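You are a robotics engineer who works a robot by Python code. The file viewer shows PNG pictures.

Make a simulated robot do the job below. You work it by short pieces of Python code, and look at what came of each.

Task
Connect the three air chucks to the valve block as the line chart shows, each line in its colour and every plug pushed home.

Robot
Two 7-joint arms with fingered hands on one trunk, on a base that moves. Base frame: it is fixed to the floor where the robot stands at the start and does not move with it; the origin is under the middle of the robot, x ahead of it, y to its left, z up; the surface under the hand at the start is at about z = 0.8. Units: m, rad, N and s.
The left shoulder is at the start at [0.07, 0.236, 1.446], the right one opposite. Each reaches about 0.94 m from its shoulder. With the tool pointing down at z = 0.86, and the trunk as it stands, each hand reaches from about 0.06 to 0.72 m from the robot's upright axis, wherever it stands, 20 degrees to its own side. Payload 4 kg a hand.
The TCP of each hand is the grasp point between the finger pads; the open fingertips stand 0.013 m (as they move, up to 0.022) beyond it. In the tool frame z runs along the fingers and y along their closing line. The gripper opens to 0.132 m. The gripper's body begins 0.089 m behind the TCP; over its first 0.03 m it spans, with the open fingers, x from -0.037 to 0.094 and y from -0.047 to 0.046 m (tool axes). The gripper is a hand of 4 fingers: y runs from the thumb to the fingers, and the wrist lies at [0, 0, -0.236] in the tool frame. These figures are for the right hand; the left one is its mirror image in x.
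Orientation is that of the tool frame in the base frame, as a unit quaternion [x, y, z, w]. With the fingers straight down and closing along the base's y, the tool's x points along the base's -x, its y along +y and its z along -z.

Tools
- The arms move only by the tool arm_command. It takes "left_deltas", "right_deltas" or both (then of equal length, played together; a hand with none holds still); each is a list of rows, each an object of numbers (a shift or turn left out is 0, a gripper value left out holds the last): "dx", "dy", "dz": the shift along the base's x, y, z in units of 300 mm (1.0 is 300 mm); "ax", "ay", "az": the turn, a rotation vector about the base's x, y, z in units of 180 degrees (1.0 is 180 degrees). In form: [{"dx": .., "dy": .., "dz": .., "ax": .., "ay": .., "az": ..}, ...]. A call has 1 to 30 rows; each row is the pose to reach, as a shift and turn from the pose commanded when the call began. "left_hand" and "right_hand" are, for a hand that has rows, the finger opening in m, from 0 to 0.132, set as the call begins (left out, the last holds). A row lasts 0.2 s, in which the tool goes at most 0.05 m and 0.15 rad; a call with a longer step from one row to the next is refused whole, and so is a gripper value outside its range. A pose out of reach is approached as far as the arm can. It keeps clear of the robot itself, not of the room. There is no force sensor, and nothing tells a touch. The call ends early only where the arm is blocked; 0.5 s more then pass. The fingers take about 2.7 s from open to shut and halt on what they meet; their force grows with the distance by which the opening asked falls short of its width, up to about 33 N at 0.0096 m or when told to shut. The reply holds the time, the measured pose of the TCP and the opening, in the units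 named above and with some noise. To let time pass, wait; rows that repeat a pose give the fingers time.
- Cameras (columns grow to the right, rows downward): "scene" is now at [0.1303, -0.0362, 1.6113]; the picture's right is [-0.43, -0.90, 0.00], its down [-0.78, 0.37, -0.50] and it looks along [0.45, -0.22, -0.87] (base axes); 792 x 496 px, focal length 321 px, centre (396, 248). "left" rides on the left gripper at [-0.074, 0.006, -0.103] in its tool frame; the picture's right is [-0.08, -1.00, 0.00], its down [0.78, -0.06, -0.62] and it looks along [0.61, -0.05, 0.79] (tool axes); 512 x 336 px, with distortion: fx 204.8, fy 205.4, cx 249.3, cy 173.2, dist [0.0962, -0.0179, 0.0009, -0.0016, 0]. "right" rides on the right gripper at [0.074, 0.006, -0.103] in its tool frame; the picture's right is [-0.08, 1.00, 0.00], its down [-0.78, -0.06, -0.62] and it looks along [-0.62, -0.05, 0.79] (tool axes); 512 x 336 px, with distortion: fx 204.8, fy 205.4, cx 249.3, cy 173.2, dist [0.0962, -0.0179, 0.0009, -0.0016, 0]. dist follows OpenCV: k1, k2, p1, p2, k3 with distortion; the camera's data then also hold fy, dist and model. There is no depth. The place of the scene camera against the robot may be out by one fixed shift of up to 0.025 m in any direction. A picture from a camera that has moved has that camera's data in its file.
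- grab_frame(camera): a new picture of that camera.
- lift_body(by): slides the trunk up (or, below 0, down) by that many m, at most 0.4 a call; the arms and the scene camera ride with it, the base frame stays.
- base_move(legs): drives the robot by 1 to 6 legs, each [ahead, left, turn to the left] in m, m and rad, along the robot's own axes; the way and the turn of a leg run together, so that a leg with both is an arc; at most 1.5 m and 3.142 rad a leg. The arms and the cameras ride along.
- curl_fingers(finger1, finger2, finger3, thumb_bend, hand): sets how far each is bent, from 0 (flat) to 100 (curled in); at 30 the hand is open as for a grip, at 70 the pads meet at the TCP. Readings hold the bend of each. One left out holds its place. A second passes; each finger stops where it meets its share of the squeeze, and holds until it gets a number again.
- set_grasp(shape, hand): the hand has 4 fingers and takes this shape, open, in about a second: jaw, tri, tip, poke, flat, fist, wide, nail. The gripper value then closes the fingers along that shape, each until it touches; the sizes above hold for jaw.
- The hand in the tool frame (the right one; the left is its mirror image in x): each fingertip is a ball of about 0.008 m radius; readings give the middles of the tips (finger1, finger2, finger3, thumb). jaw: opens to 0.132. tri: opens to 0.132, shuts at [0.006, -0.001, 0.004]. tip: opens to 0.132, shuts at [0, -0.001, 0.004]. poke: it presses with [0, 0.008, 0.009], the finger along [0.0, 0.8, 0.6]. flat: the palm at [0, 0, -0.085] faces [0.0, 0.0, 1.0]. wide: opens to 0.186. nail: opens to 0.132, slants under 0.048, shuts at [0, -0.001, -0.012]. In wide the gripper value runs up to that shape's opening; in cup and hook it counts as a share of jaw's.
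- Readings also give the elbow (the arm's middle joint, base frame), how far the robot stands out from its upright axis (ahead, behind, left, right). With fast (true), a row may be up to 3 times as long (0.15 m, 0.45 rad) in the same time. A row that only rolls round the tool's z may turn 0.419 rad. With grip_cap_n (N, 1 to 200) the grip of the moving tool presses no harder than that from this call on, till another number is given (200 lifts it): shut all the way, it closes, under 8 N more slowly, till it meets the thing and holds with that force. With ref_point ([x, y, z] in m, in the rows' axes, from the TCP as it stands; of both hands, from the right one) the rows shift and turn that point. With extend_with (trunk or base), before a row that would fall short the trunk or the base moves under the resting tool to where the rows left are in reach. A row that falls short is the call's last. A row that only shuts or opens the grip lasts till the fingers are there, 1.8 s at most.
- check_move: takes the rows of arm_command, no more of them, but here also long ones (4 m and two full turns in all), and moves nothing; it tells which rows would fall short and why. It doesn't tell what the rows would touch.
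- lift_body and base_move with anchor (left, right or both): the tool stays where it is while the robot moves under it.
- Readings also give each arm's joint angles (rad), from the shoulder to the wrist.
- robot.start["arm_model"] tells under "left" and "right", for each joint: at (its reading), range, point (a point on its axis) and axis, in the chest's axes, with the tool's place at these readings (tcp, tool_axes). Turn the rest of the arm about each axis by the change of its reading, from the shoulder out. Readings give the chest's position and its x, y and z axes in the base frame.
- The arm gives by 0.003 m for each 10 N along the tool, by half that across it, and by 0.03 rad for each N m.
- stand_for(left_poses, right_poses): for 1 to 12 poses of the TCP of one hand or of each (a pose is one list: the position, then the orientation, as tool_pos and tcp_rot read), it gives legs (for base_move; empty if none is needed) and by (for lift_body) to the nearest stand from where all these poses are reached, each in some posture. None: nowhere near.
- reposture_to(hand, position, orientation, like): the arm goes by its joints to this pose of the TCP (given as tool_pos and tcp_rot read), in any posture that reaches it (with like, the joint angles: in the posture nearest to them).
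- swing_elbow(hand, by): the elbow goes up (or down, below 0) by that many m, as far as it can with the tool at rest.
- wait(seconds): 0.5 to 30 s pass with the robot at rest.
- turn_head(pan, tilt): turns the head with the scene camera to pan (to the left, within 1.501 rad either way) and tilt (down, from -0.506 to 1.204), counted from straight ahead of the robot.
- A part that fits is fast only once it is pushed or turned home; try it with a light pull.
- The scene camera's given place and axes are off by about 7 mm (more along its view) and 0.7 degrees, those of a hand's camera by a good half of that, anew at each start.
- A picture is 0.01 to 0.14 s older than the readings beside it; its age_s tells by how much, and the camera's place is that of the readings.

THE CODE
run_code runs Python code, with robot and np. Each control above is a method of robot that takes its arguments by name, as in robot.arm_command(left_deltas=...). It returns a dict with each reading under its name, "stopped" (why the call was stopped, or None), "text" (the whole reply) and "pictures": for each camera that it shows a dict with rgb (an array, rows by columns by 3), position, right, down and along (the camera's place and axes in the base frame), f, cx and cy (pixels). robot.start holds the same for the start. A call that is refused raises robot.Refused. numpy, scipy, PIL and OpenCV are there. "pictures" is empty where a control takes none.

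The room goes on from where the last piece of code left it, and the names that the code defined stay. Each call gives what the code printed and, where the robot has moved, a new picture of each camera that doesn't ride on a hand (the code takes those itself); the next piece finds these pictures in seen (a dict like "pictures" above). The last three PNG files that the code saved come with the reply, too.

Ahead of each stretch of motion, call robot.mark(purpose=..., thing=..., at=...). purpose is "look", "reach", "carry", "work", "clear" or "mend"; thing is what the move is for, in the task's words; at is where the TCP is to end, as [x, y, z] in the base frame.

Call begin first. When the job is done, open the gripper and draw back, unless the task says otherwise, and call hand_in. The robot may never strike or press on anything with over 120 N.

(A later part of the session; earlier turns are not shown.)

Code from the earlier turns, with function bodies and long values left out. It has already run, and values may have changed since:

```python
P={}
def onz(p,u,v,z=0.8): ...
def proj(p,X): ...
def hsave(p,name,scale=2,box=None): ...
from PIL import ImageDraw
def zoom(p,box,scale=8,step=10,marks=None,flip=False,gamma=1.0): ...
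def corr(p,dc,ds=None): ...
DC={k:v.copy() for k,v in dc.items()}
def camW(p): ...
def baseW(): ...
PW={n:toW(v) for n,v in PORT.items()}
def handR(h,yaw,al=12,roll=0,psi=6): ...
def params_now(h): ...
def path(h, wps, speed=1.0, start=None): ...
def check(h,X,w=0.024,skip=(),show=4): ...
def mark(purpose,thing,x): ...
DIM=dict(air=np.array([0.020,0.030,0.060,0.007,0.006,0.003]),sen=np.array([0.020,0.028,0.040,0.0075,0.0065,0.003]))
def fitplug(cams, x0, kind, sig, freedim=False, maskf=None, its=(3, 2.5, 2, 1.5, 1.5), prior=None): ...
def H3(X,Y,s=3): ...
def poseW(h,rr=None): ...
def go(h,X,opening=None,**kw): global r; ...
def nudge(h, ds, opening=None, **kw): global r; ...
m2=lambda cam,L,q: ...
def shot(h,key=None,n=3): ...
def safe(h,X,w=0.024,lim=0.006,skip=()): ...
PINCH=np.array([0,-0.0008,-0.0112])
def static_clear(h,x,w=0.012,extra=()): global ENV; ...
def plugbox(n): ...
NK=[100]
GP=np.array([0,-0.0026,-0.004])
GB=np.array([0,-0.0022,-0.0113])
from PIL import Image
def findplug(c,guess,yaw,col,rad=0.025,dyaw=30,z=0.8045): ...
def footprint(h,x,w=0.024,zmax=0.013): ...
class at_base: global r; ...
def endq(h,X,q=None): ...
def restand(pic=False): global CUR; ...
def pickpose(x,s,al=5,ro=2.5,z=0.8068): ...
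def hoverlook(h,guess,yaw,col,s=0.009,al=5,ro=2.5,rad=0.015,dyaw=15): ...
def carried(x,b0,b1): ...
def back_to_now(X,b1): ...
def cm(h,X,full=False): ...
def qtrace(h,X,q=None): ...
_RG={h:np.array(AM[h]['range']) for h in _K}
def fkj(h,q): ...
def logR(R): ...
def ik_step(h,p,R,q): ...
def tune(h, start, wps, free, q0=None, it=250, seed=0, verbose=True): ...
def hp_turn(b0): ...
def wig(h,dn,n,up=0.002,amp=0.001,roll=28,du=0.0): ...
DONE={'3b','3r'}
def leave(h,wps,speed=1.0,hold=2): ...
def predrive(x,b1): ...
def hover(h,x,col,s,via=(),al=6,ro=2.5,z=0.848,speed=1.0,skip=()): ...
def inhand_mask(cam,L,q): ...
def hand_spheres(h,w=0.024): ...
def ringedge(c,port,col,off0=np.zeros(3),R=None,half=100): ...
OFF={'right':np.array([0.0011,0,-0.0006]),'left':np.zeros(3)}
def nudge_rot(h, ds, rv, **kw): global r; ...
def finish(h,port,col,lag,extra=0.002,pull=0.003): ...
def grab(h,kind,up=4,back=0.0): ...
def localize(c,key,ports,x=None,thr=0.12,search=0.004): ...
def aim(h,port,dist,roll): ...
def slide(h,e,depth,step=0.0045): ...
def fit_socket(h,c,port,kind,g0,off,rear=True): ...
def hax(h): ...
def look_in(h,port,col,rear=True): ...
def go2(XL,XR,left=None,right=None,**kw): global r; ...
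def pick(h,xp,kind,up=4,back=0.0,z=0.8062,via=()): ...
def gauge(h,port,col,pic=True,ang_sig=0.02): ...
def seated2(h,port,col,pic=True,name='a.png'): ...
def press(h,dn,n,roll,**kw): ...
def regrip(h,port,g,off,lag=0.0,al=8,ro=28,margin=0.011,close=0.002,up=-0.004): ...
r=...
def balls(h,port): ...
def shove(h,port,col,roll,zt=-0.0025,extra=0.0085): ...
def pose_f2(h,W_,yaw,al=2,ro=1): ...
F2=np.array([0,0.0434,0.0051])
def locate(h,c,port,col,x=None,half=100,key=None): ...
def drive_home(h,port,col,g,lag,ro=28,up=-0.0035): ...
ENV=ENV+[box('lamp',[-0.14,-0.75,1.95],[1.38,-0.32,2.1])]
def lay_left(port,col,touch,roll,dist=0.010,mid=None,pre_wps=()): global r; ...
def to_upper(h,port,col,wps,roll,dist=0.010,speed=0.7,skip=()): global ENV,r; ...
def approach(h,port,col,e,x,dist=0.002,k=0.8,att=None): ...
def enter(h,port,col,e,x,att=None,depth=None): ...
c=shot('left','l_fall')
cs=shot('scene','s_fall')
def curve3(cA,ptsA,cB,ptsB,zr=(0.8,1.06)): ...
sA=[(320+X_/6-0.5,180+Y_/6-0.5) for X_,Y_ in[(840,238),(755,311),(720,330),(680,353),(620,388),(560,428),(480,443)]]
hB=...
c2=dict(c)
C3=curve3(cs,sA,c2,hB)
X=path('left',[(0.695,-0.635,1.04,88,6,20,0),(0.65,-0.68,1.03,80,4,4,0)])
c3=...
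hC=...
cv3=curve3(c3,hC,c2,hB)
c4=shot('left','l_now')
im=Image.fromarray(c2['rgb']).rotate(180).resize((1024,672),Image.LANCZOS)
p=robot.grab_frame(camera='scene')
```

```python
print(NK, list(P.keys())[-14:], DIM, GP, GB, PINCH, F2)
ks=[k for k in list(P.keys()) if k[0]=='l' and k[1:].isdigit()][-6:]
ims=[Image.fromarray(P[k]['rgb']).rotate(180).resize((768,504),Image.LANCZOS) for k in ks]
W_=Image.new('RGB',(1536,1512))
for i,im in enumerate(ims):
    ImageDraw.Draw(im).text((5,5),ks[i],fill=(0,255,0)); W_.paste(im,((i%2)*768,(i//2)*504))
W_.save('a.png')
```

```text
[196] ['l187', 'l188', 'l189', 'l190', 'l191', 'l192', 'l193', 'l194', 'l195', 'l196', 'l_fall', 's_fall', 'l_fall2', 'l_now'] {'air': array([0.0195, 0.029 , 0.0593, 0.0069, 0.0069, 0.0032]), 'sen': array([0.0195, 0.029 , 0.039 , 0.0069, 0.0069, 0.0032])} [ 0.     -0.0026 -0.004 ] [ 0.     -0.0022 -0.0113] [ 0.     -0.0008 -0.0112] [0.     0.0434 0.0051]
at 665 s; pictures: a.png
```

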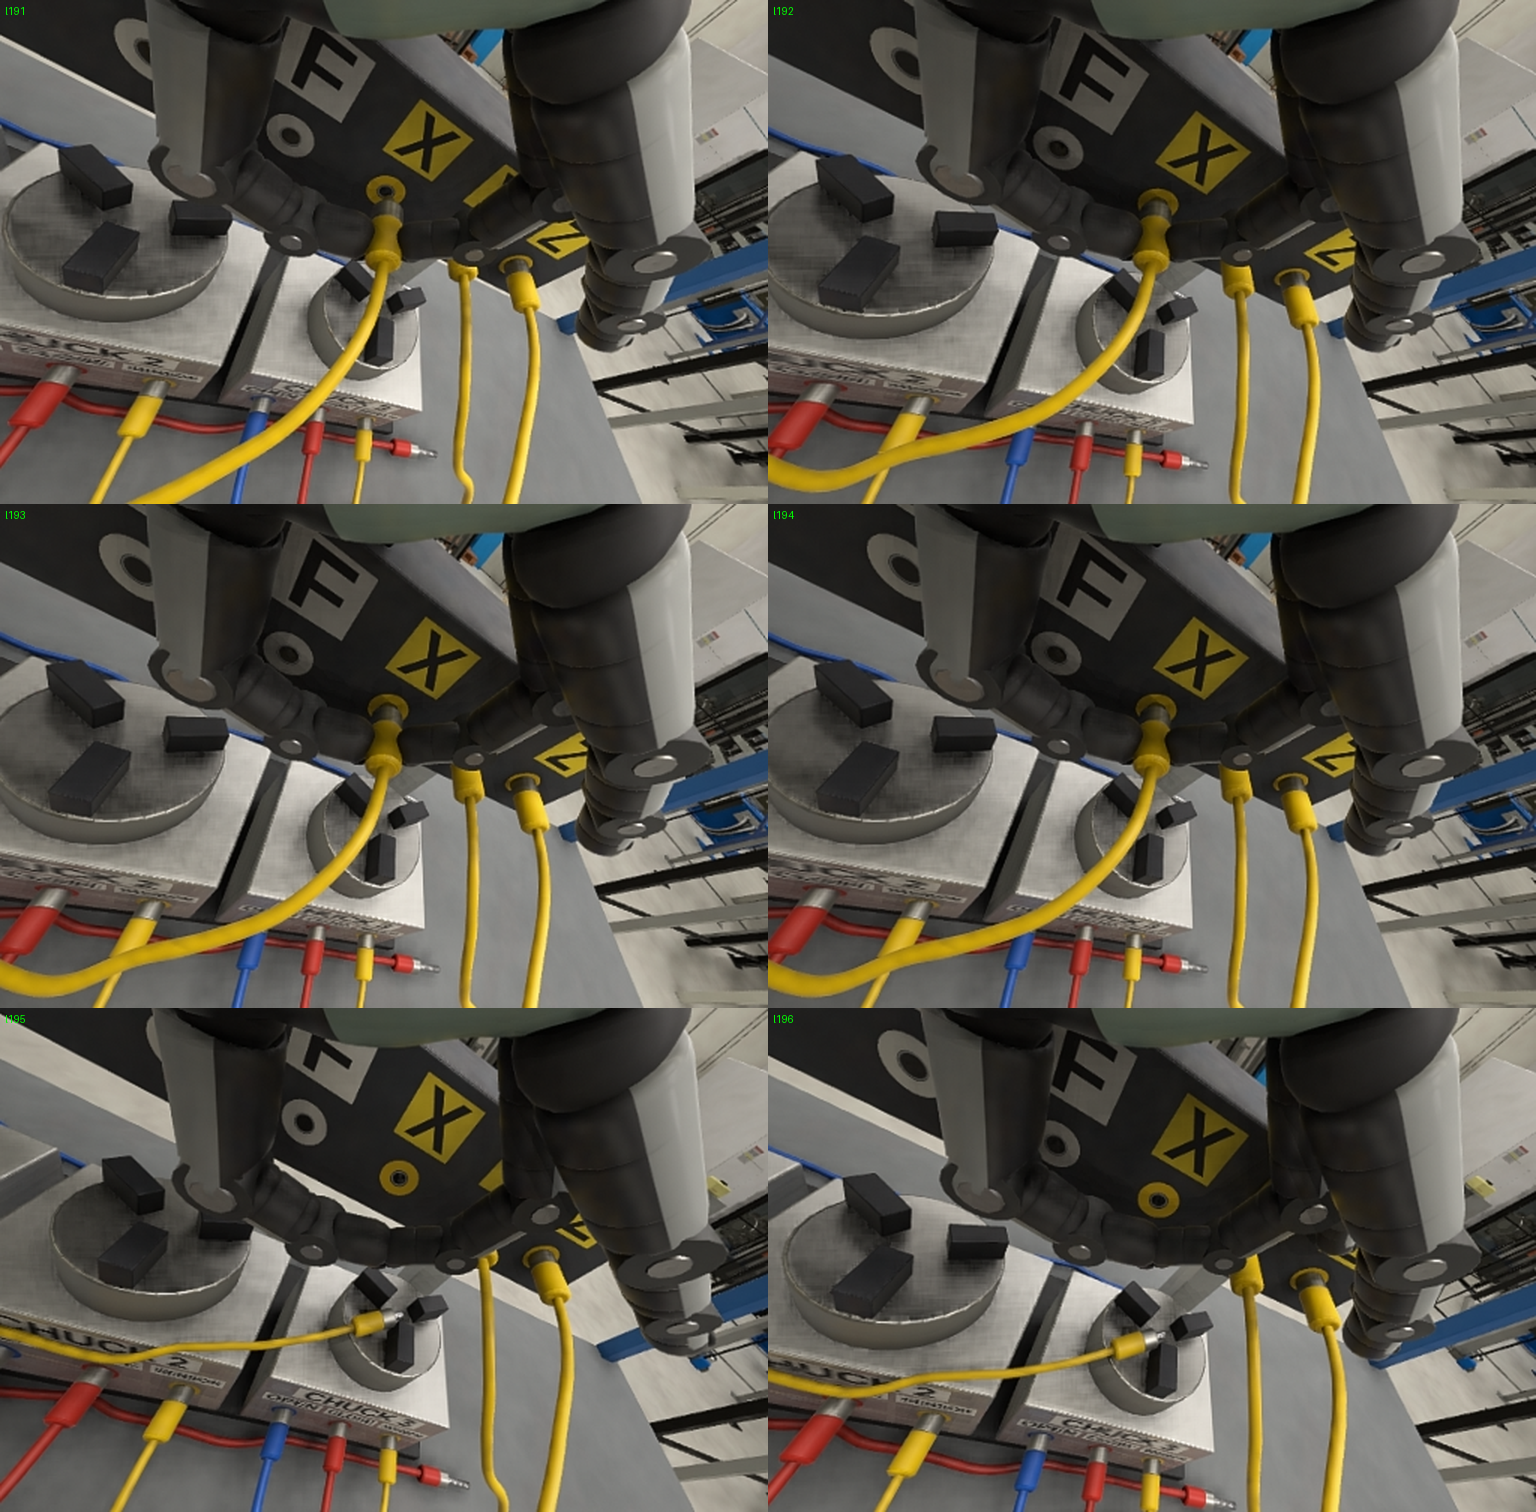

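```python
rows=[]
for k in P:
    if k[0] in 'lr' and k[1:].isdigit() and int(k[1:])>20:
        h='left' if k[0]=='l' else 'right'
        try: c=camW(corr(P[k],DC[h]))
        except Exception as ex: continue
        rows.append((int(k[1:]),k,np.round(c['position'],3)))
for a in sorted(rows): print(a[1],a[2],end=' | ')
print(_RG)
```

```text
l21 [ 0.356 -0.787  1.203] | r21 [ 0.934 -0.732  1.228] | r22 [ 1.089 -0.64   0.927] | r23 [ 1.091 -0.642  0.88 ] | r24 [ 1.092 -0.641  0.882] | r25 [ 1.096 -0.64   0.912] | r26 [ 1.096 -0.64   0.911] | r27 [ 1.096 -0.64   0.911] | r28 [ 1.265 -0.638  1.451] | r29 [ 0.768 -0.753  0.929] | r30 [ 0.758 -0.736  0.936] | r31 [ 0.961 -0.753  1.133] | r101 [ 0.758 -0.736  0.936] | r102 [ 0.759 -0.726  0.937] | r103 [ 0.76  -0.719  0.936] | r104 [ 0.76  -0.719  0.936] | r105 [ 0.771 -0.72   0.918] | r106 [ 0.771 -0.72   0.918] | r107 [ 0.761 -0.745  0.923] | r108 [ 0.761 -0.744  0.921] | r109 [ 0.762 -0.748  0.923] | r110 [ 0.759 -0.749  0.916] | r111 [ 0.759 -0.737  0.916] | r112 [ 0.761 -0.739  0.914] | r113 [ 0.76  -0.737  0.915] | r114 [ 0.759 -0.738  0.916] | r115 [ 0.759 -0.74   0.918] | r116 [ 0.758 -0.739  0.917] | r117 [ 0.767 -0.718  1.003] | r118 [ 0.759 -0.743  0.917] | r119 [ 0.758 -0.743  0.917] | r120 [ 0.759 -0.739  0.917] | r121 [ 0.759 -0.738  0.918] | r122 [ 0.759 -0.738  0.916] | r123 [ 0.759 -0.743  0.916] | r124 [ 0.758 -0.731  0.917] | r125 [ 0.758 -0.731  0.917] | r126 [ 0.757 -0.733  0.916] | r127 [ 0.808 -0.751  0.936] | r128 [ 0.807 -0.735  0.936] | r129 [ 0.806 -0.744  0.936] | r130 [ 0.805 -0.718  0.935] | r131 [ 0.807 -0.749  0.918] | r132 [ 0.805 -0.73   0.916] | r133 [ 0.806 -0.728  0.917] | r134 [ 0.806 -0.727  0.918] | r135 [ 0.806 -0.731  0.918] | r136 [ 0.868 -0.724  0.93 ] | r137 [ 0.868 -0.724  0.93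 ] | r138 [ 0.866 -0.712  0.931] | r139 [ 0.867 -0.704  0.928] | r140 [ 0.865 -0.707  0.925] | r141 [ 0.866 -0.704  0.925] | r142 [ 0.855 -0.733  0.917] | r143 [ 0.853 -0.727  0.917] | r144 [ 0.854 -0.729  0.917] | r145 [ 0.815 -0.673  1.115] | r146 [ 0.812 -0.664  1.114] | r147 [ 0.811 -0.655  1.116] | r148 [ 0.811 -0.653  1.116] | r149 [ 0.794 -0.684  1.107] | r150 [ 0.792 -0.683  1.097] | r151 [ 0.791 -0.684  1.097] | r152 [ 0.792 -0.679  1.102] | r153 [ 0.793 -0.677  1.102] | r154 [ 0.793 -0.678  1.103] | l155 [ 0.611 -0.731  0.932] | l156 [ 0.609 -0.724  0.933] | l157 [ 0.609 -0.724  0.933] | l158 [ 0.612 -0.712  0.931] | l159 [ 0.611 -0.712  0.93 ] | l160 [ 0.626 -0.745  0.914] | l161 [ 0.626 -0.737  0.916] | l162 [ 0.626 -0.74   0.916] | r163 [ 0.865 -0.678  1.113] | r164 [ 0.861 -0.666  1.112] | r165 [ 0.863 -0.653  1.115] | r166 [ 0.863 -0.653  1.115] | r167 [ 0.862 -0.648  1.112] | r168 [ 0.841 -0.685  1.098] | r169 [ 0.842 -0.679  1.101] | r170 [ 0.841 -0.681  1.101] | l171 [ 0.579 -0.748  0.939] | l172 [ 0.583 -0.746  0.939] | l173 [ 0.585 -0.728  0.939] | l174 [ 0.583 -0.759  0.916] | l175 [ 0.584 -0.736  0.917] | l176 [ 0.583 -0.739  0.918] | l177 [ 0.534 -0.75   0.94 ] | l178 [ 0.538 -0.743  0.939] | l179 [ 0.537 -0.729  0.938] | l180 [ 0.535 -0.758  0.917] | l181 [ 0.536 -0.736  0.918] | l182 [ 0.538 -0.738  0.919] | l183 [ 0.453 -0.73   0.934] | l184 [ 0.452 -0.725  0.932] | l185 [ 0.452 -0.714  0.929] | l186 [ 0.451 -0.711  0.929] | l187 [ 0.466 -0.744  0.916] | l188 [ 0.468 -0.736  0.917] | l189 [ 0.466 -0.737  0.915] | l190 [ 0.655 -0.68   1.117] | l191 [ 0.663 -0.681  1.116] | l192 [ 0.661 -0.67   1.114] | l193 [ 0.66  -0.671  1.114] | l194 [ 0.66  -0.671  1.114] | l195 [ 0.677 -0.696  1.103] | l196 [ 0.677 -0.68   1.107] | def hand_spheres(h,w=0.024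):
    s_=1 if h=='right' else -1; S=[]; names=[]
{'left': array([[-1.1519,  2.9671],
       [-0.4014,  2.5656],
       [-2.5656,  2.5656],
       [ 0.0349,  2.5133],
       [-1.4661,  1.4661],
       [-2.0071,  2.0071],
       [-3.002 ,  3.002 ]]), 'right': array([[-1.1519,  2.9671],
       [-0.4014,  2.5656],
       [-2.5656,  2.5656],
       [ 0.0349,  2.5133],
       [-1.4661,  1.4661],
       [-2.0071,  2.0071],
       [-3.002 ,  3.002 ]])}
at 665 s; pictures: none, as the robot has not moved
```

```python
def crop_port(k,port,half=55,sc=4):
    h='left' if k[0]=='l' else 'right'; c=camW(corr(P[k],DC[h])); uv=proj(c,[PW[port]+[0,-0.025,0]])[0]
    bx=(int(uv[0]-half*0.8),int(uv[1]-half),int(uv[0]+half*0.8),int(uv[1]+half)); im=zoom(c,bx,sc,flip=True,gamma=0.65); ImageDraw.Draw(im).text((5,20),k,fill=(0,255,0)); return im
seq=[('r147','Y'),('r148','Y'),('r149','Y'),('r150','Y'),('r165','Z'),('r166','Z'),('r167','Z'),('r168','Z'),('l191','X'),('l192','X'),('l193','X'),('l194','X')]
ims=[crop_port(*s) for s in seq]; w_,h_=ims[0].size; W_=Image.new('RGB',(w_*4,h_*3))
for i,im in enumerate(ims): W_.paste(im,((i%4)*w_,(i//4)*h_))
W_.save('a.png')
ims=[Image.fromarray(P[k]['rgb']).rotate(180).resize((768,504),Image.LANCZOS) for k in('r148','r149','r167','r168')]
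W_=Image.new('RGB',(1536,1008))
for i,im in enumerate(ims): W_.paste(im,((i%2)*768,(i//2)*504))
W_.save('b.png')
```

```text
at 665 s; pictures: a.png, b.png
```

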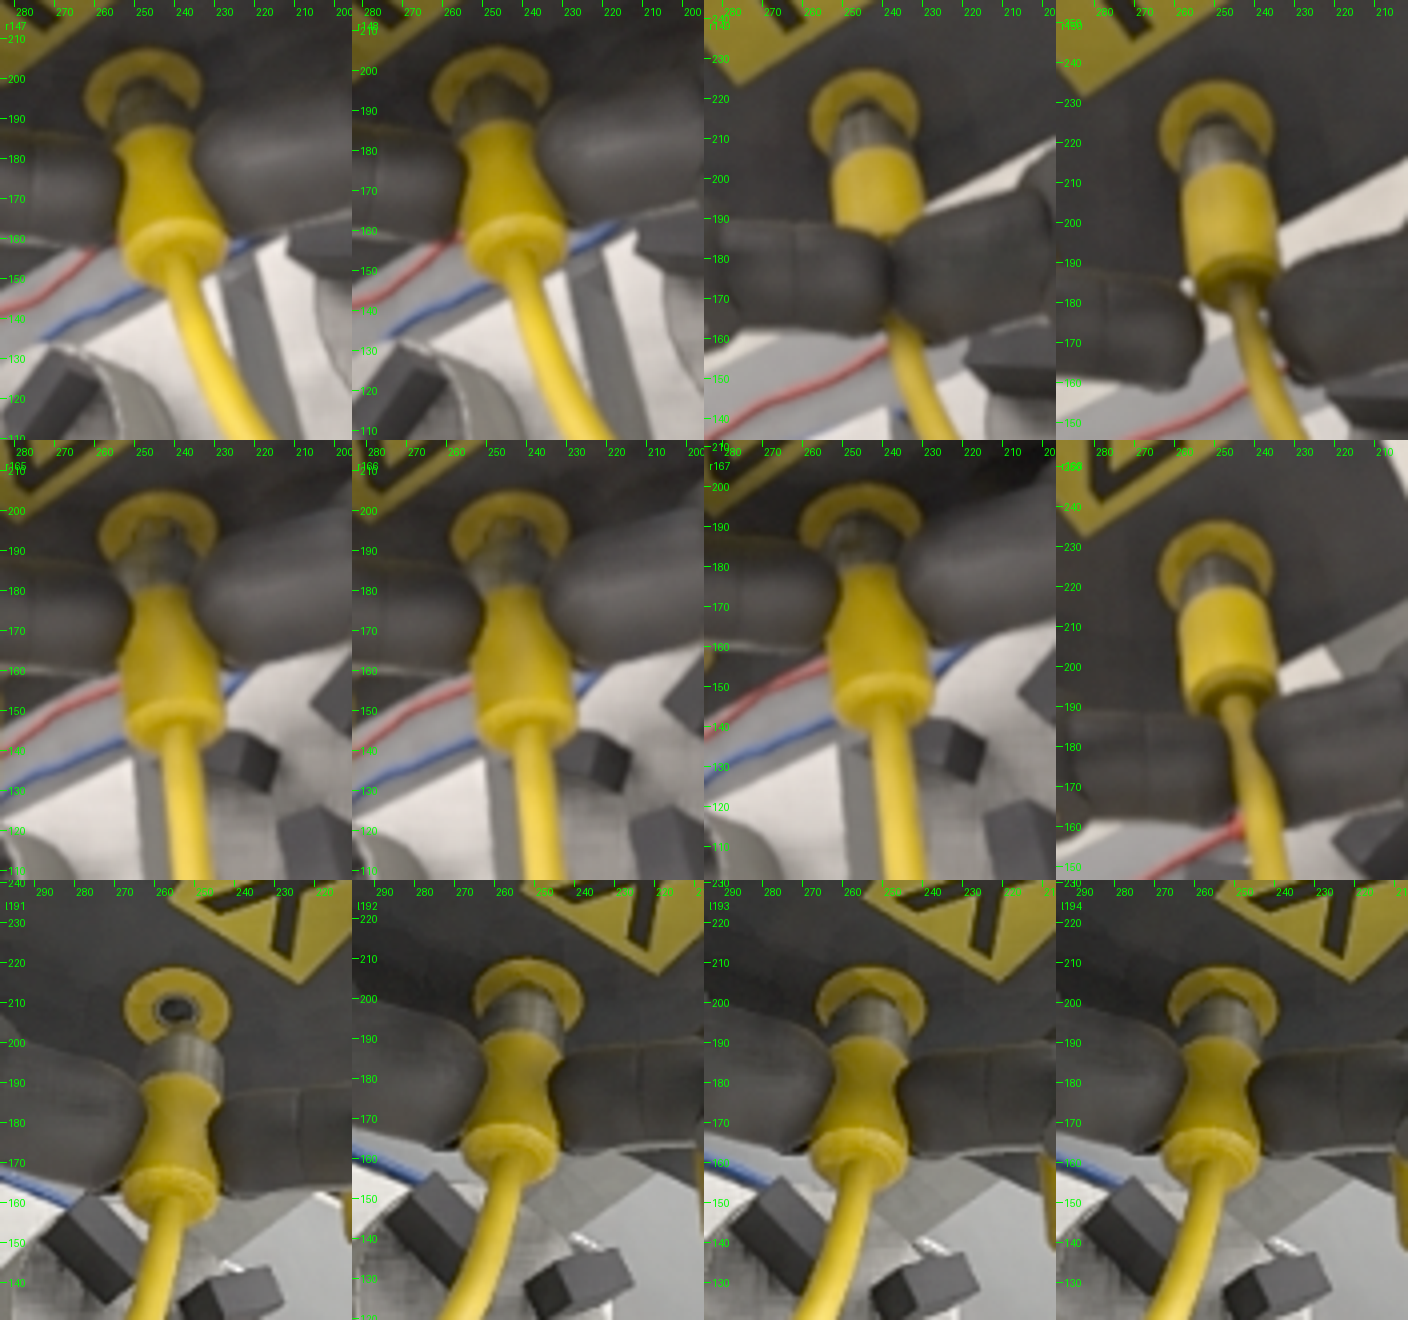

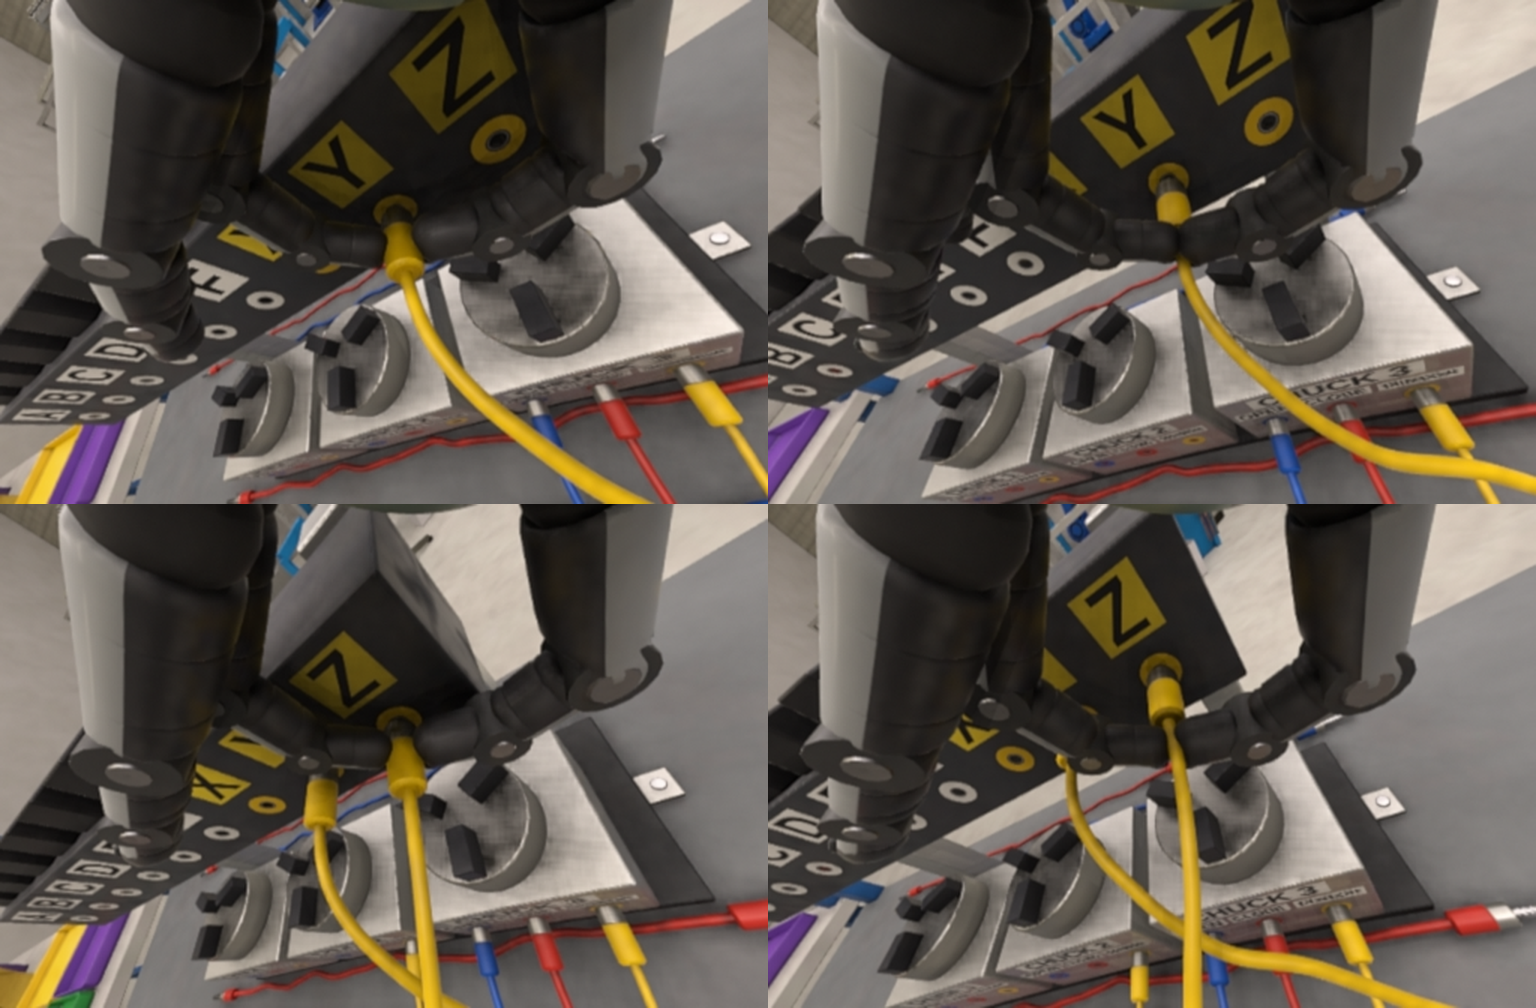

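```python
GC=np.array([0,-0.002,-0.0083])
def pose_cable(h,W_,yaw,al,ro):
    R=handR(h,yaw,al,ro,0); return np.r_[np.array(W_)-R@GC+R@PINCH,yaw,al,ro,0]
# more points of the cable toward the plug, and its direction
hC2=[H3(X_,Y_,2) for X_,Y_ in [(570,350),(550,357),(530,365),(515,371),(500,377)]]
print(np.round(curve3(c3,hC2,c2,hB),4))
PB=[plugbox(n) for n in DONE]
for yaw,al,ro in [(18,8,-15),(18,8,-20),(18,8,-25),(25,8,-20),(25,4,-20),(12,8,-20)]:
    xc=pose_cable('left',(0.692,-0.5985,0.9092),yaw,al,ro); print(yaw,al,ro,static_clear('left',xc,0.024,PB))
xc=pose_cable('left',(0.692,-0.5985,0.9092),18,8,-20)
hv=xc+[-0.004,-0.016,0.030,0,0,0,0]
X=path('left',[(0.655,-0.665,1.00,45,6,-10,0),tuple(hv),tuple(xc)]); cm('left',X); E0=ENV; ENV=E0+PB; check('left',X,show=6); ENV=E0
wl=[(0.655,-0.635,0.945,20,8,-20,0),(0.52,-0.68,0.99,40,6,-10,0),(0.33,-0.69,0.98,105,5,0,0),(0.19,-0.68,0.89,160,5,2,0),(0.12,-0.68,0.812,178,5,2.5,0)]
X2=path('left',wl,start=xc); cm('left',np.vstack([X,X2])); check('left',np.vstack([X,X2])[len(X)-1:],show=6)
```

```text
[[ 0.6983 -0.5964  0.91    0.1995]
 [ 0.6839 -0.6032  0.912   0.1107]
 [ 0.6714 -0.6052  0.9065  0.1661]
 [ 0.6619 -0.6061  0.9015  0.2146]
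 [ 0.6524 -0.607   0.8965  0.0352]]
18 8 -15 blocks:f2 4, bar:thumb 11, chuck:thumb 14, jaw:thumb 16, chuck:thumb 24
18 8 -20 blocks:f2 3, bar:thumb 15, chuck:thumb 16, jaw:thumb 18, chuck:thumb 26
18 8 -25 blocks:f2 1, chuck:thumb 17, bar:thumb 19, jaw:thumb 20, chuck:thumb 27
25 8 -20 blocks:f2 2, chuck:thumb 12, jaw:thumb 15, bar:thumb 16, chuck:thumb 22
25 4 -20 blocks:f2 2, chuck:thumb 13, bar:thumb 15, jaw:thumb 16, chuck:thumb 22
12 8 -20 blocks:f2 3, bar:thumb 14, chuck:thumb 19, jaw:thumb 21, chuck:thumb 29
CM: every row is in reach
rows 12 ikerr 0.0002 q [ 1.42 -0.32 -2.33  1.21 -0.92 -0.28  0.54] elb [ 0.47 -0.69  1.38] | blocks:f2@11 3, bar:thumb@9 10, chuck:thumb@11 16, jaw:thumb@11 18, plugY:box@11 39, chart:cam@4 39
CM: every row is in reach
rows 26 ikerr 0.0001 q [ 1.1   1.12 -2.2   1.64 -0.53 -0.36  2.18] elb [ 0.02 -0.77  1.35] | chart:cam@12 -1, blocks:f2@0 3, table:thumb@25 5, chuck:thumb@1 14, bar:thumb@0 15, jaw:thumb@0 18
at 665 s; pictures: scene
```

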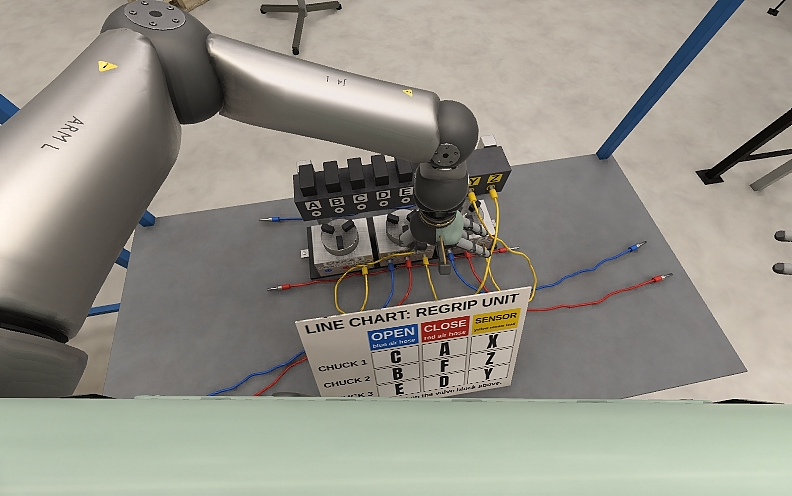

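```python
xc=pose_cable('left',(0.692,-0.5995,0.9108),20,8,-17)
hv=xc+[-0.004,-0.016,0.030,0,0,0,0]
X=path('left',[(0.658,-0.665,0.995,45,6,-10,0),tuple(hv)],speed=0.8)
E0=ENV; ENV=E0+PB; ok=cm('left',X) and safe('left',X); ENV=E0
if ok:
    mark('mend','yellow sensor lead of chuck 1',xc); go('left',X)
    c5_=shot('left','l_cab')
    im=Image.fromarray(c5_['rgb']).rotate(180).resize((1536,1008),Image.LANCZOS); d=ImageDraw.Draw(im)
    for q_ in np.vstack([curve3(c3,hC2,c2,hB)[:,:3]]):
        u_,v_=proj(c5_,[q_])[0]; X_,Y_=(512-u_-.5)*3,(336-v_-.5)*3; d.ellipse([X_-3,Y_-3,X_+3,Y_+3],fill=(255,0,255))
    im.save('a.png'); print(r['left_fingertips'])
```

```text
CM: every row is in reach
rows 12 ikerr 0.0002 q [ 1.49 -0.27 -2.25  1.34 -0.97 -0.26  0.62] elb [ 0.46 -0.67  1.4 ] | bar:thumb@11 8, chuck:thumb@11 32, jaw:thumb@11 33, chart:cam@5 37
t=667.8 left [  0.6885  -0.6158   0.9425  20.0418   8.0282 -17.0058   0.    ] err mm [ 0.2  1.7 -0.6] w 0.0237 elb [ 0.44 -0.67  1.37] q [ 1.39 -0.19 -2.08  1.33 -1.09 -0.39  0.5 ] []
[[-0.0229, 0.1016, -0.0128], [0.0003, 0.0201, -0.0111], [0.0223, 0.1027, -0.0128], [-0.0004, -0.0216, -0.0131]]
at 668 s; pictures: scene, a.png
```

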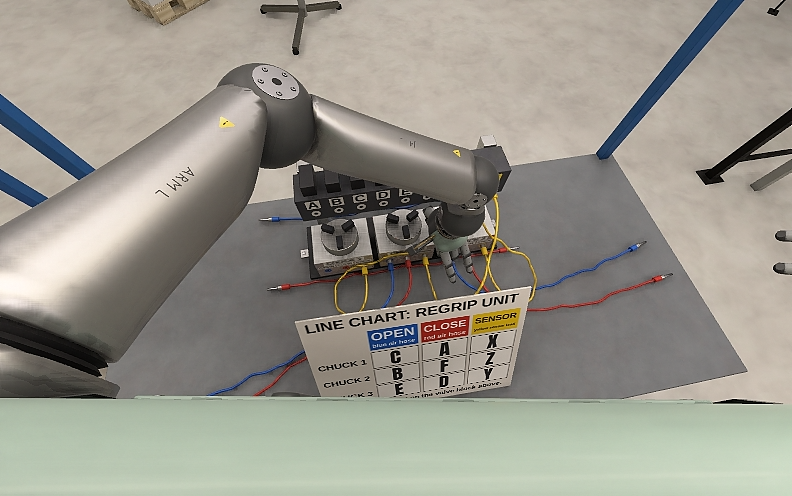

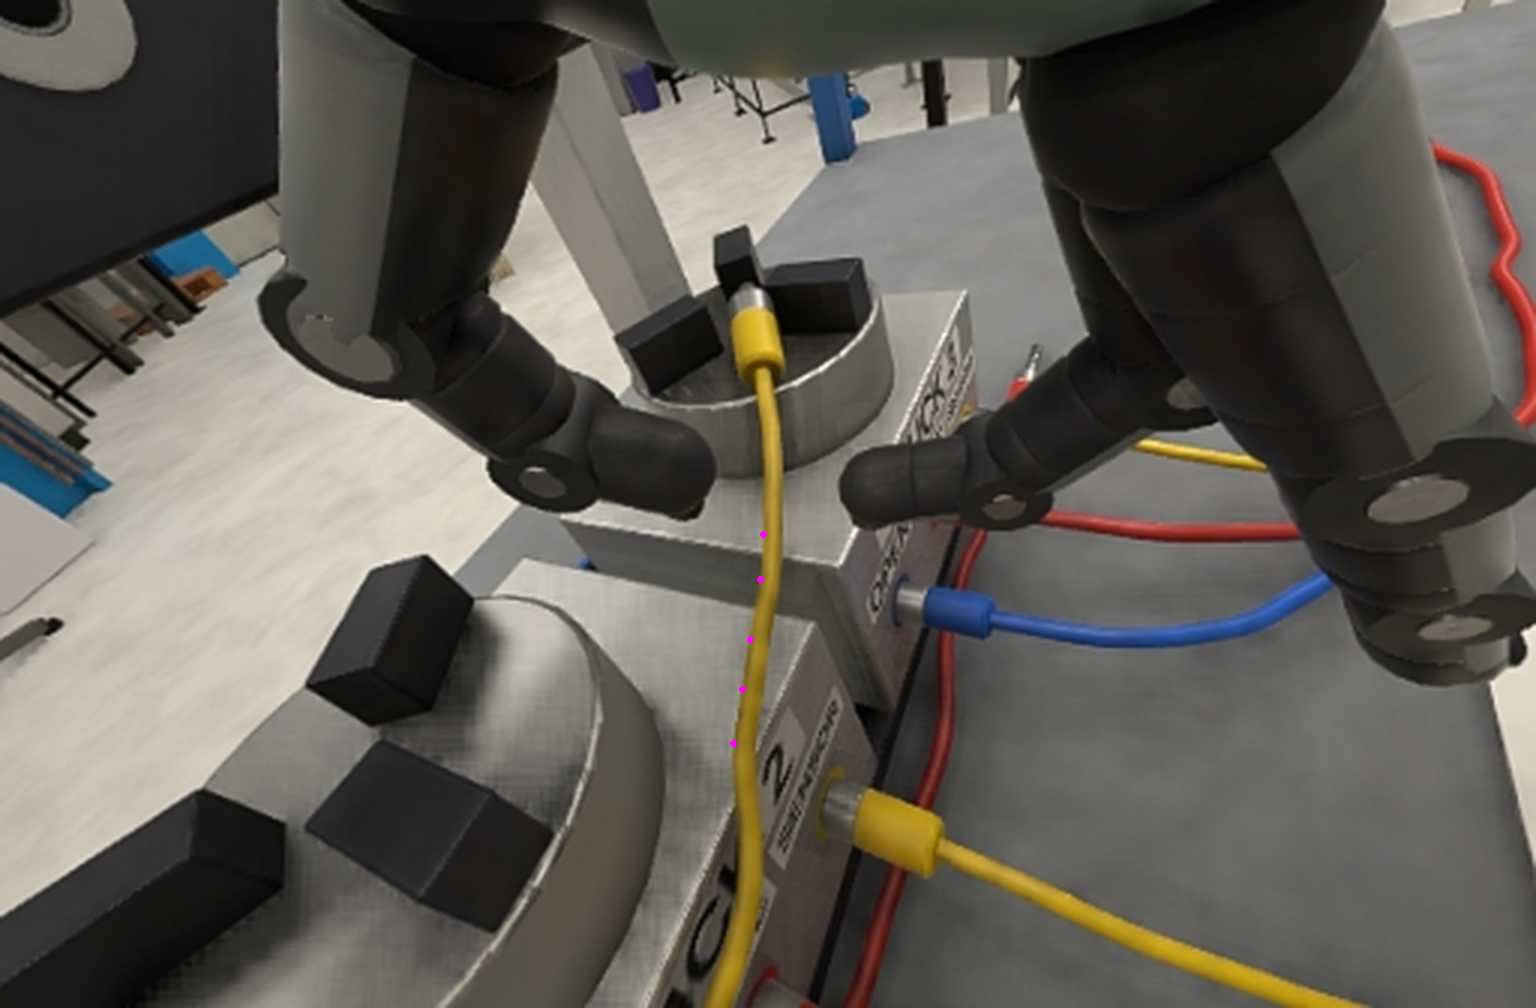

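```python
hD=[H3(X_,Y_,3) for X_,Y_ in [(763,380),(770,420),(774,470),(774,500),(773,530),(771,555),(769,580),(762,640),(752,690),(744,745)]]
a_=curve3(c5_,hD,c2,hB); b_=curve3(c5_,hD[4:],c3,hC); print(np.round(a_,4)); print(np.round(b_,4))
print(np.round(onz(c5_,*H3(760,362),0.925),4),np.round(onz(c5_,*H3(748,300),0.925),4))
```

```text
[[ 0.7207 -0.5964  0.942   0.1153]
 [ 0.7044 -0.6068  0.9435  1.5354]
 [ 0.6967 -0.609   0.936   2.8144]
 [ 0.6968 -0.6056  0.926   2.8641]
 [ 0.7019 -0.5967  0.908   2.607 ]
 [ 0.7068 -0.5874  0.8895  2.022 ]
 [ 0.7153 -0.5732  0.8625  1.4238]
 [ 0.6906 -0.5849  0.8685  0.0671]
 [ 0.6712 -0.5953  0.879   0.0663]
 [ 0.6609 -0.5943  0.8685  0.0584]]
[[ 0.6923 -0.6056  0.9205  0.0424]
 [ 0.686  -0.6078  0.9195  0.1275]
 [ 0.6792 -0.6108  0.92    0.1314]
 [ 0.6666 -0.6145  0.9175  0.1009]
 [ 0.6584 -0.6143  0.912   0.0749]
 [ 0.6501 -0.6143  0.9055  0.0312]]
[ 0.7525 -0.5734  0.925 ] [ 0.7906 -0.5491  0.925 ]
at 668 s; pictures: none, as the robot has not moved
```

```python
edge=np.array([[u_,-0.610,0.897] for u_ in np.arange(0.62,0.76,0.01)])
an=np.linspace(0,6.283,40); ring=np.c_[0.776+0.041*np.cos(an),-0.5575+0.041*np.sin(an),0.918+0*an]
ims=[]
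for c in(c2,c3,c5_):
    M=proj(c,np.vstack([edge,ring,[PW['2y'],PW['3b']]])); lo=np.floor(M.min(0)-8).astype(int).clip(0); hi=np.ceil(M.max(0)+8).astype(int)
    sc=6 if c is c3 else 4
    ims.append(zoom(c,(lo[0],lo[1],min(hi[0],512),min(hi[1],336)),sc,flip=True,gamma=0.8,marks=M))
for im,n in zip(ims,'abc'): im.save(n+'.png')
xx,sd=fitplug([c2,c5_],np.r_[0.7525,-0.5734,0.925,np.radians(33),0],'sen',[.01,.01,.01,.2,.2],maskf=m2); print(np.round(xx,4),np.round(sd,4))
```

```text
[ 0.7503 -0.5758  0.9326  0.5486 -0.0651  0.0195  0.029   0.039   0.0069
  0.0069  0.0032] [0.0004 0.0004 0.0006 0.0131 0.0162 0.     0.     0.     0.     0.
 0.    ]
at 668 s; pictures: a.png, b.png, c.png
```

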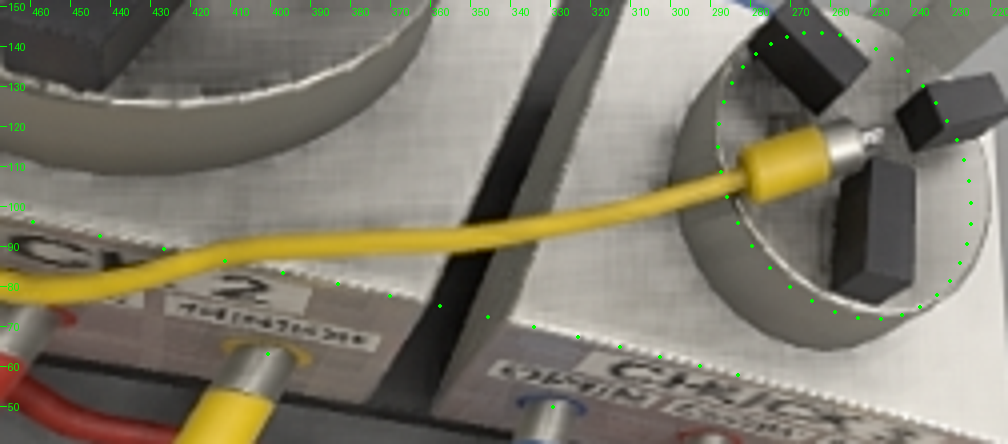

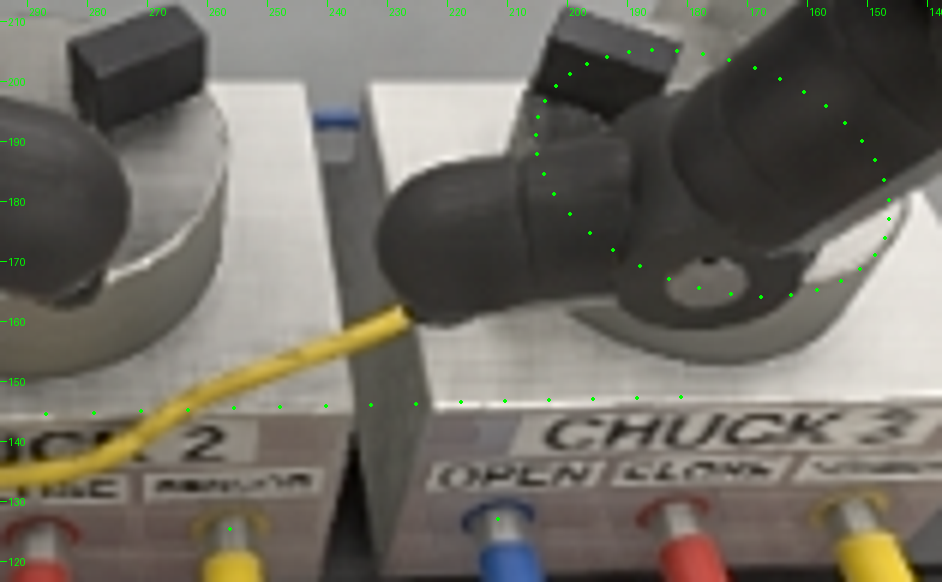

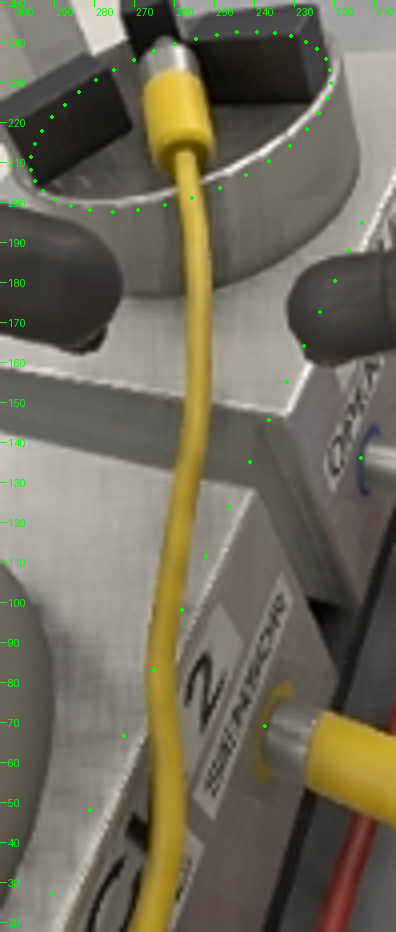

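```python
Q_=np.array([onz(c5_,*p_,0.9118) for p_ in hD]); print(np.round(Q_,4))
tg=np.array([0.693,np.interp(0.693,Q_[::-1,0],Q_[::-1,1]),0.9118]); xc=pose_cable('left',tg,20,8,-17); print(tg,static_clear('left',xc,0.024,PB))
X=path('left',[tuple(xc)],speed=0.3); go('left',X)
c=shot('left','l_cab2'); p_,R_=poseW('left')
im=Image.fromarray(c['rgb']).rotate(180).resize((1536,1008),Image.LANCZOS); d=ImageDraw.Draw(im)
for q_ in [p_+R_@GC,p_+R_@GB]:
    u_,v_=proj(c,[q_])[0]; X_,Y_=(512-u_-.5)*3,(336-v_-.5)*3; d.ellipse([X_-3,Y_-3,X_+3,Y_+3],fill=(255,0,255))
im.save('a.png')
```

```text
[[ 0.7611 -0.5655  0.9118]
 [ 0.741  -0.5781  0.9118]
 [ 0.7199 -0.5897  0.9118]
 [ 0.7089 -0.5949  0.9118]
 [ 0.699  -0.5994  0.9118]
 [ 0.6914 -0.6026  0.9118]
 [ 0.6843 -0.6054  0.9118]
 [ 0.6694 -0.611   0.9118]
 [ 0.6585 -0.6141  0.9118]
 [ 0.6482 -0.6177  0.9118]]
[ 0.693  -0.6019  0.9118] blocks:f2 8, bar:thumb 14, chuck:thumb 15, jaw:thumb 18, chuck:thumb 25
t=669.1 left [  0.6918  -0.6049   0.9135  19.5125   7.8438 -17.0486   0.    ] err mm [-1.5 -1.1 -0.7] w 0.0237 elb [ 0.44 -0.67  1.34] q [ 1.31 -0.2  -2.07  1.2  -1.05 -0.42  0.38] []
at 669 s; pictures: scene, a.png
```

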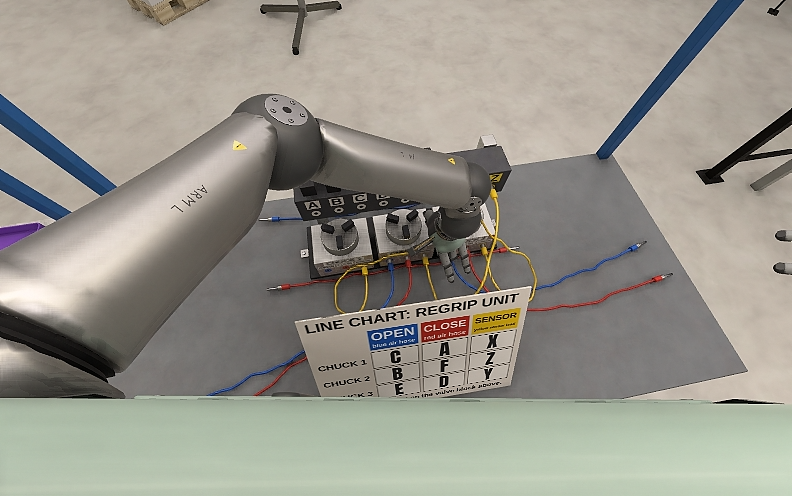

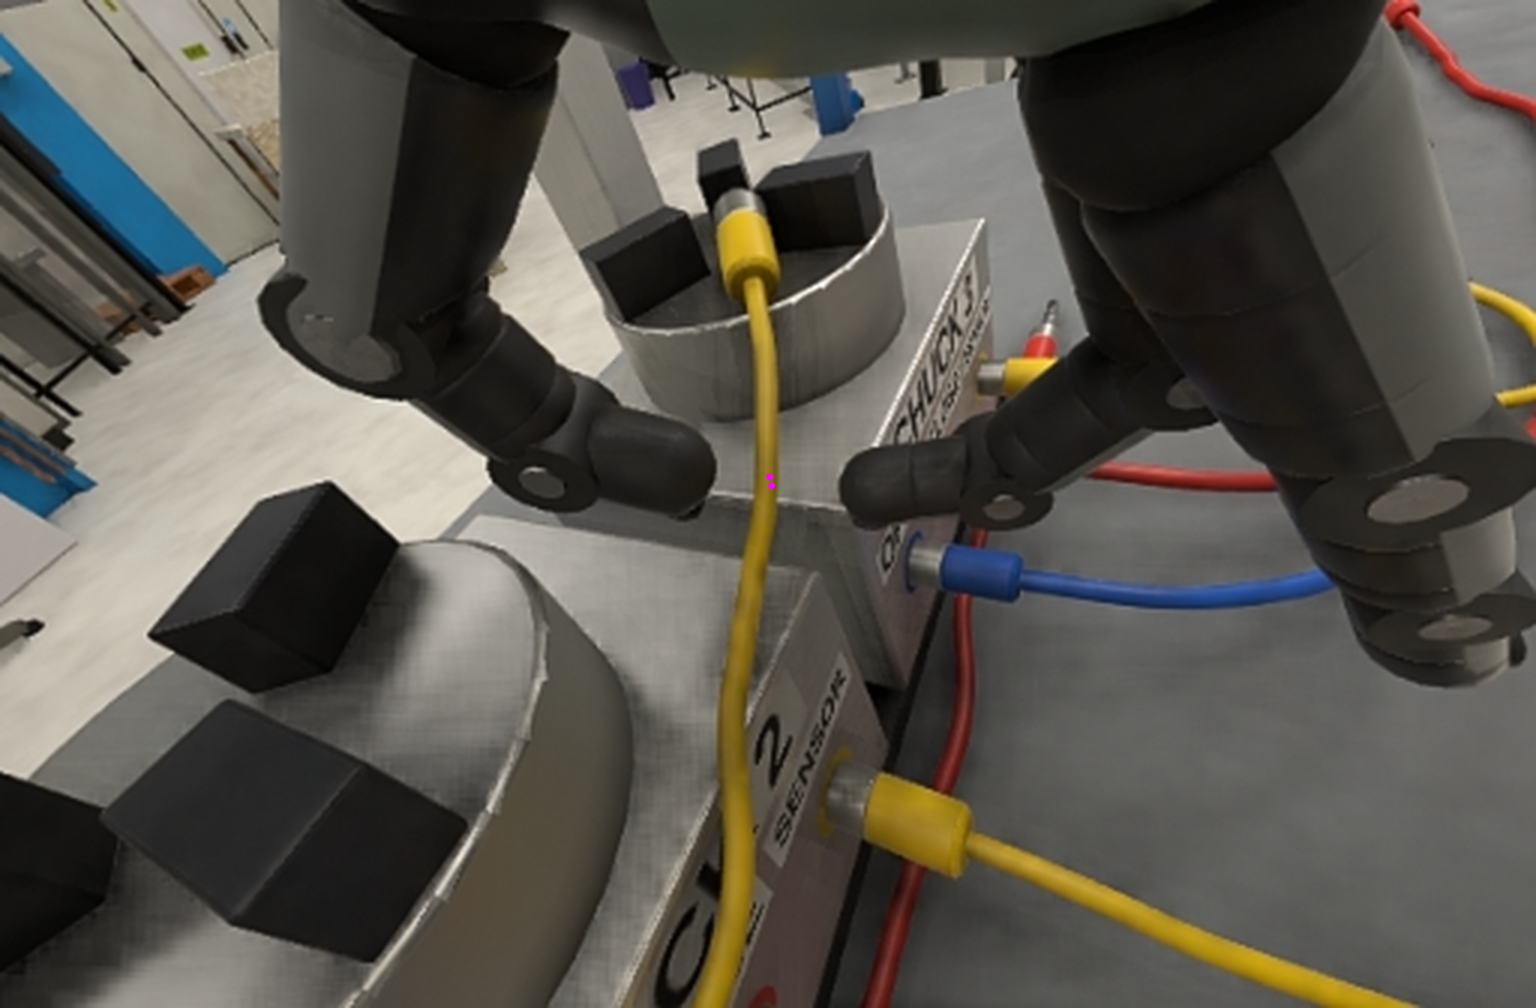

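```python
nudge('left',[[0,0,0]]*3,opening=0.0,grip_cap_n=5); print(r['left_fingertips'],r['left_bend'])
c=shot('left','l_cab3'); Image.fromarray(c['rgb']).rotate(180).resize((1536,1008),Image.LANCZOS).save('a.png')
```

```text
t=671.2 left [  0.6915  -0.605    0.9136  19.5261   7.8482 -17.0548   0.    ] asked [0 0 0] moved [-0.3 -0.   0.1] w 0.0001 None []
[[-0.0235, 0.0942, -0.0057], [0.0004, 0.0048, -0.0106], [0.0233, 0.094, -0.004], [0.0001, -0.011, -0.0106]] [10.0, 75.0, 9.0, 87.0]
at 671 s; pictures: scene, a.png
```

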